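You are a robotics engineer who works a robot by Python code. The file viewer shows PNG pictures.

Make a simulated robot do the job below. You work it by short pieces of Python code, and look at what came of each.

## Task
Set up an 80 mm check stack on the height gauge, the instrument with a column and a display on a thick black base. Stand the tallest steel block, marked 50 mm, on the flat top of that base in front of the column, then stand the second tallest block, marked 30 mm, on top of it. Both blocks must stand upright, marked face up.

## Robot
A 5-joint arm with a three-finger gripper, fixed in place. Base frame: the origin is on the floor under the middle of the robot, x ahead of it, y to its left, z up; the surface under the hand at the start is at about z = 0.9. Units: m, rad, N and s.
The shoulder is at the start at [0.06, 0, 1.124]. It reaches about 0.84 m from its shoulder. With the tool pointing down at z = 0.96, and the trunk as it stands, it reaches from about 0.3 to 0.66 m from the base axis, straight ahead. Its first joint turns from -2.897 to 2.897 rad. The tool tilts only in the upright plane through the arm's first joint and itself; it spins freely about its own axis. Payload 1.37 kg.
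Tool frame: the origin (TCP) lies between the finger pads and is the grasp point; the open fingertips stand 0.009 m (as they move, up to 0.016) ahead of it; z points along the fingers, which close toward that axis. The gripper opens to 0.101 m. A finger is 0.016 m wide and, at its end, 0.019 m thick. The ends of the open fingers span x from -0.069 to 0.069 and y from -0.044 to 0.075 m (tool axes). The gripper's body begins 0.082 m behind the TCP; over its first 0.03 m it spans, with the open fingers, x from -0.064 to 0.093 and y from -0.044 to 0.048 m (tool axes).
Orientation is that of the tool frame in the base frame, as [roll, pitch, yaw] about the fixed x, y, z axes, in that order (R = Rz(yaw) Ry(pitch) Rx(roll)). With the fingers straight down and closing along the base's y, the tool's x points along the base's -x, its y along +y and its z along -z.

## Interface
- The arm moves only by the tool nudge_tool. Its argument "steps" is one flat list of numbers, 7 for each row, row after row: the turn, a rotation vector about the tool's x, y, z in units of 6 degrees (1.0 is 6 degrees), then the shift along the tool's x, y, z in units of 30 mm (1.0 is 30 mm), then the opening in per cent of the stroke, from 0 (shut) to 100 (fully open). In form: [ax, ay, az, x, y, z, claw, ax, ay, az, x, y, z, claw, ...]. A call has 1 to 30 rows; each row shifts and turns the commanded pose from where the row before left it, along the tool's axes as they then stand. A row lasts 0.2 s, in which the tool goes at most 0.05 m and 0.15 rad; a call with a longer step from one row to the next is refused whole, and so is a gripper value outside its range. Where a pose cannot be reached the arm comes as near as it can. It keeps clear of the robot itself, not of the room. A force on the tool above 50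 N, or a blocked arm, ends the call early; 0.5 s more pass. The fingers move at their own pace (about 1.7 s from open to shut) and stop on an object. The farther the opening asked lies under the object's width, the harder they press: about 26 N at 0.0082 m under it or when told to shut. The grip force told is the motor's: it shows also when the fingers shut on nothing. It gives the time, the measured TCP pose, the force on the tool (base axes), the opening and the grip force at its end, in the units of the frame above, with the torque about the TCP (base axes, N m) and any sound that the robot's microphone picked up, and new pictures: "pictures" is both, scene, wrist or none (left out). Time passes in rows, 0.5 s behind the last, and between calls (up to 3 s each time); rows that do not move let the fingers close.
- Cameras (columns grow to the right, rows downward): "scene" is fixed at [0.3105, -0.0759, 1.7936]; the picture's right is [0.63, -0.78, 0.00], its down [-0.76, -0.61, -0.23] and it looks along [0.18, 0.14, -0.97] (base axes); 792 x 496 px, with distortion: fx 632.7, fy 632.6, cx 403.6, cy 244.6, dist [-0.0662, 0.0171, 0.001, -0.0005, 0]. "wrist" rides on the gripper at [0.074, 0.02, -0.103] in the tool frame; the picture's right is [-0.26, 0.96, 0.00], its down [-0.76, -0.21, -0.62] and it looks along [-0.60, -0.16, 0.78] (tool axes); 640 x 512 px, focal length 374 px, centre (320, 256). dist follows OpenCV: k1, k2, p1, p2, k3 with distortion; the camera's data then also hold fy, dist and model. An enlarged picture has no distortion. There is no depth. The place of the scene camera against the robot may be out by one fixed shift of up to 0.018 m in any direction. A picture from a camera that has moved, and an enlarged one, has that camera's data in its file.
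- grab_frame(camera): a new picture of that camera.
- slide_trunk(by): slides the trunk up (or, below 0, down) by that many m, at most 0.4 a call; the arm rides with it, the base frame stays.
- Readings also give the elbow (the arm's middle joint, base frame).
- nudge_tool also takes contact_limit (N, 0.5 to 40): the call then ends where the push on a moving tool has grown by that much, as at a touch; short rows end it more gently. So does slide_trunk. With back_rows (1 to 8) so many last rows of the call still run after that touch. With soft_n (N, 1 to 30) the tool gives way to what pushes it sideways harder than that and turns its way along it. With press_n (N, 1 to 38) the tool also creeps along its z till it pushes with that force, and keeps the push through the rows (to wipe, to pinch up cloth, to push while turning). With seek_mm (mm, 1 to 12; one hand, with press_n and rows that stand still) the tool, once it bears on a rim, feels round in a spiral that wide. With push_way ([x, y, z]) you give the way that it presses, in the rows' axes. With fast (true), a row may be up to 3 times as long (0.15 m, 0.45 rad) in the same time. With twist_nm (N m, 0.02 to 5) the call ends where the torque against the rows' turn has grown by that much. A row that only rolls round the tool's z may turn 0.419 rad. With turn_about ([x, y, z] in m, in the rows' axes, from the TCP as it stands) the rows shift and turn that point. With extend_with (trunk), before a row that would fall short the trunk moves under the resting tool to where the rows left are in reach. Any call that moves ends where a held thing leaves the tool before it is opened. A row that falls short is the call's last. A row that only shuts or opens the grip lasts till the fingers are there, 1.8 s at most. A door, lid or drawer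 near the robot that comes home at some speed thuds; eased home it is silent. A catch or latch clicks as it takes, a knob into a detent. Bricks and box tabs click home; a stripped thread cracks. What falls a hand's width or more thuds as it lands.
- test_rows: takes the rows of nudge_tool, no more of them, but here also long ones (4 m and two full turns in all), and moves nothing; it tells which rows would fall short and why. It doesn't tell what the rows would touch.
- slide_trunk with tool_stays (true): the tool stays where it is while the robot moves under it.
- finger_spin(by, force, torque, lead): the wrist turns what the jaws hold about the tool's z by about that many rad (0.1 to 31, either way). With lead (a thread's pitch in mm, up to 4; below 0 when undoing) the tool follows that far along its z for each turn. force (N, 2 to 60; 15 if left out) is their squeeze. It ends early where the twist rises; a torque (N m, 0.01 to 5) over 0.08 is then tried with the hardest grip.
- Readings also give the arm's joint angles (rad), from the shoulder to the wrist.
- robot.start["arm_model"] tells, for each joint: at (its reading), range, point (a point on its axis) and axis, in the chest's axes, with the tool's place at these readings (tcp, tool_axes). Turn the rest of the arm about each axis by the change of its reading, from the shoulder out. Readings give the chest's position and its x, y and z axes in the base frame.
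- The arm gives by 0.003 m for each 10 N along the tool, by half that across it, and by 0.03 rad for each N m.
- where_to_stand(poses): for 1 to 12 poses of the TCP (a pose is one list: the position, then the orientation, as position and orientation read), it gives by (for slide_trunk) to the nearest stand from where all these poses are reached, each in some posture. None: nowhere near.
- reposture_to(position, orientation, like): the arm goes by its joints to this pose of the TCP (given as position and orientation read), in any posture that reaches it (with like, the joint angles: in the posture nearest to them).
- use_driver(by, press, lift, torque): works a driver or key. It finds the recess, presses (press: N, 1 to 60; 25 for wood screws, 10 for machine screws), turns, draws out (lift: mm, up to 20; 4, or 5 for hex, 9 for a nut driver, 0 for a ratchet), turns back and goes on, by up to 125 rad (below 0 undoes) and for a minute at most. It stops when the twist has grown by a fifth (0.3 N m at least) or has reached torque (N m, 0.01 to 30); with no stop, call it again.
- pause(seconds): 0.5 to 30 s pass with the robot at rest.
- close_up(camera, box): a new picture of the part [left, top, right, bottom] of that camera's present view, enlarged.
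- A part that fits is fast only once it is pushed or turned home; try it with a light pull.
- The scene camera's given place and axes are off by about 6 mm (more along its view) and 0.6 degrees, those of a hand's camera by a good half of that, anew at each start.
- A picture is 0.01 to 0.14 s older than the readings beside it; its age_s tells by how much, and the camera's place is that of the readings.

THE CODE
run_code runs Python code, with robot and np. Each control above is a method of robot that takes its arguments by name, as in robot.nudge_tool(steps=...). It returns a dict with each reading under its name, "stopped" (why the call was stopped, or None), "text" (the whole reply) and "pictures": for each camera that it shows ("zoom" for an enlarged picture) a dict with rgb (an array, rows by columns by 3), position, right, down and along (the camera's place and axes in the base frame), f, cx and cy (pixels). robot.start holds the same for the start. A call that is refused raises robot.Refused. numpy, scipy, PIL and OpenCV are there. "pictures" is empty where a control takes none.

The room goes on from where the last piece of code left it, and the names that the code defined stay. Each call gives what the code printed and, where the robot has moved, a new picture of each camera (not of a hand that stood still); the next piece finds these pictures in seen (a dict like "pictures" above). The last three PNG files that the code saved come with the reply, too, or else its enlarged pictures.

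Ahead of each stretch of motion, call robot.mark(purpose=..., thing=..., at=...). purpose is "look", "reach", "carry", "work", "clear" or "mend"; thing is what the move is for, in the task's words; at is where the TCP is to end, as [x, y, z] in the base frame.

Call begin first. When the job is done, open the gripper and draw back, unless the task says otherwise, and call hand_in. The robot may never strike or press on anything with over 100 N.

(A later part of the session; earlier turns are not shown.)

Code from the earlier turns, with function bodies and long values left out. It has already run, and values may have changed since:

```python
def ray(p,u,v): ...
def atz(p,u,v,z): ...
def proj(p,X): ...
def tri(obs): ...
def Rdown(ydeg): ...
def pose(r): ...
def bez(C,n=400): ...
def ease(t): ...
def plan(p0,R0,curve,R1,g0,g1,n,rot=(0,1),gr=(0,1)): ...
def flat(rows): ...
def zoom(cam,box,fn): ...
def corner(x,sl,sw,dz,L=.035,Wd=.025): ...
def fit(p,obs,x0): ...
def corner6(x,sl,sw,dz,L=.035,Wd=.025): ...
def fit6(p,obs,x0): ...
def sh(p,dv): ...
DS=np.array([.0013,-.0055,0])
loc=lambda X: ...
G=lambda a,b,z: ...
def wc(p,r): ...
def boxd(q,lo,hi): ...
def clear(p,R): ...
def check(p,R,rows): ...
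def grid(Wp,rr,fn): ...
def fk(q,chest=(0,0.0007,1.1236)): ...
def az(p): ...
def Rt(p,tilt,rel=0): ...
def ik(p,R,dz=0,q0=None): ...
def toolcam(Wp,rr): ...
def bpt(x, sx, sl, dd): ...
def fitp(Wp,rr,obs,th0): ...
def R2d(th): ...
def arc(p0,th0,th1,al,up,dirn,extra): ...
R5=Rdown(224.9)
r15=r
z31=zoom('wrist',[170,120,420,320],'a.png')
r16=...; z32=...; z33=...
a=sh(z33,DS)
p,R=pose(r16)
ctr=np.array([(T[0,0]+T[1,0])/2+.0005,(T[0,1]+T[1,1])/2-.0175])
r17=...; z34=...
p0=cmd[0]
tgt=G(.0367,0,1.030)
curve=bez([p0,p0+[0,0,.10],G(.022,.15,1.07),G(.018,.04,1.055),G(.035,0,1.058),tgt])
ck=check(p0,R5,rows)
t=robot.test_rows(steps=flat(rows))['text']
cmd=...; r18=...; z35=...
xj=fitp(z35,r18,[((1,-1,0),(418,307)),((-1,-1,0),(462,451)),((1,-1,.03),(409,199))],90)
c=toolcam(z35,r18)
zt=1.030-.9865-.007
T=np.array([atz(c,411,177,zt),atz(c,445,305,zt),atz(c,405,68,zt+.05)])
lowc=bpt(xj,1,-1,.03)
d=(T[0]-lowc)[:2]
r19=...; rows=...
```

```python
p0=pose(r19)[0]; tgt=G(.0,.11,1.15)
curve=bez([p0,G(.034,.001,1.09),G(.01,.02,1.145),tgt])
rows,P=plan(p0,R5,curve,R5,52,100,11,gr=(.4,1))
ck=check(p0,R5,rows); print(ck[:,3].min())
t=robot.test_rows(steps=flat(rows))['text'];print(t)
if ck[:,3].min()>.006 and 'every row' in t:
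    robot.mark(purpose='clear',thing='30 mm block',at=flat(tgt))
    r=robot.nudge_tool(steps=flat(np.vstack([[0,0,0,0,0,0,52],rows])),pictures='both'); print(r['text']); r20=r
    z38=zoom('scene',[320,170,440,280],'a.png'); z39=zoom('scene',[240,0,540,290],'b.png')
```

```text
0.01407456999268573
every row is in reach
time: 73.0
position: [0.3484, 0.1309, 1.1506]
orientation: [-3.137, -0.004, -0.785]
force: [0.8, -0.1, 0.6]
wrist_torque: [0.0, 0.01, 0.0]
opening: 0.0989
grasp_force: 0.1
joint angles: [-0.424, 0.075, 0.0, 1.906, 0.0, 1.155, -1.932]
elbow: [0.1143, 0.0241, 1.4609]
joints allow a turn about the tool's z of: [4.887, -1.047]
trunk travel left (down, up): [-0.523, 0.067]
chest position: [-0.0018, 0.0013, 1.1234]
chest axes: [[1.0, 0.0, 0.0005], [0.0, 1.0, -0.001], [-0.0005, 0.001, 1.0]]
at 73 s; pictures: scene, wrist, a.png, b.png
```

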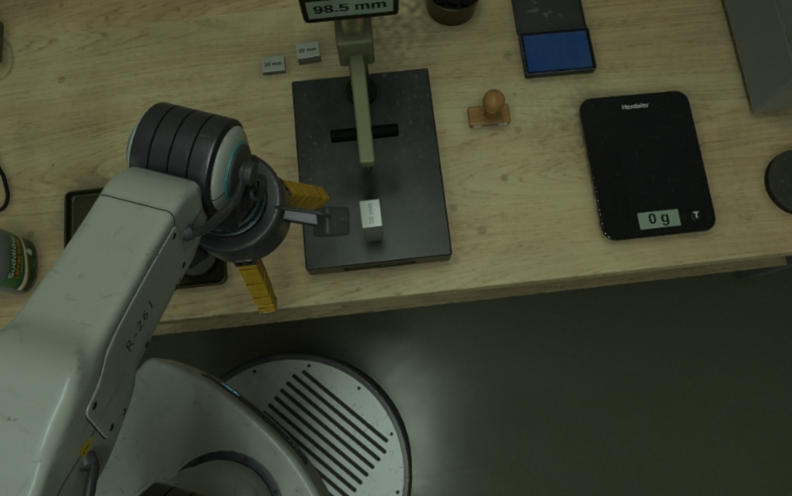

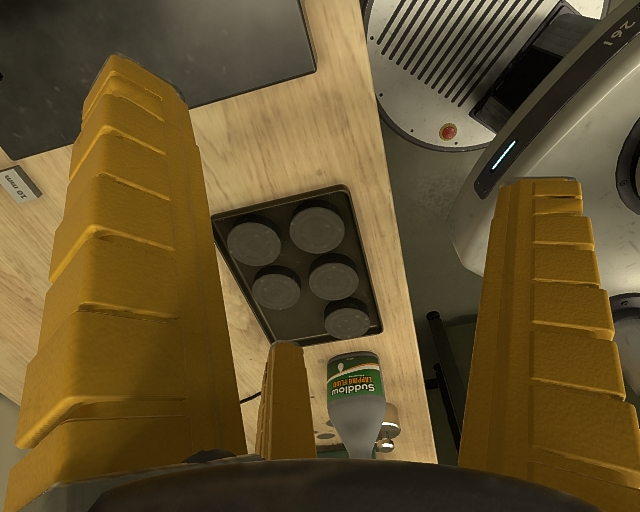

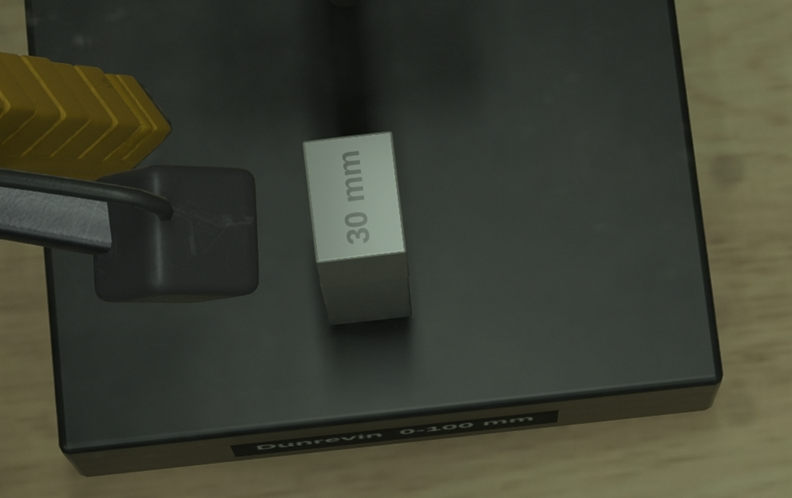

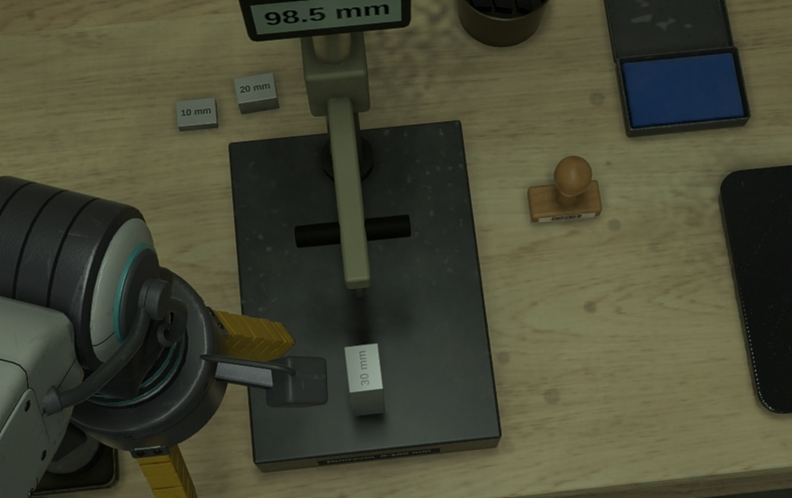

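```python
a=sh(z38,DS)
print('foot',[loc(atz(a,*q,.944)) for q in((331,324),(410,316))])
print('top at +80 mm',[loc(atz(a,*q,1.024)) for q in((316,263),(405,253),(392,132),(303,141))])
```

```text
foot [array([0.0305, 0.0159, 0.944 ]), array([ 0.0304, -0.0083,  0.944 ])]
top at +80 mm [array([0.0288, 0.0156, 1.024 ]), array([ 0.029 , -0.0093,  1.024 ]), array([ 0.0643, -0.0092,  1.024 ]), array([0.0644, 0.0159, 1.024 ])]
at 73 s; pictures: none, as the robot has not moved
```

Request:
hand_in()

```text
Handed in.
```

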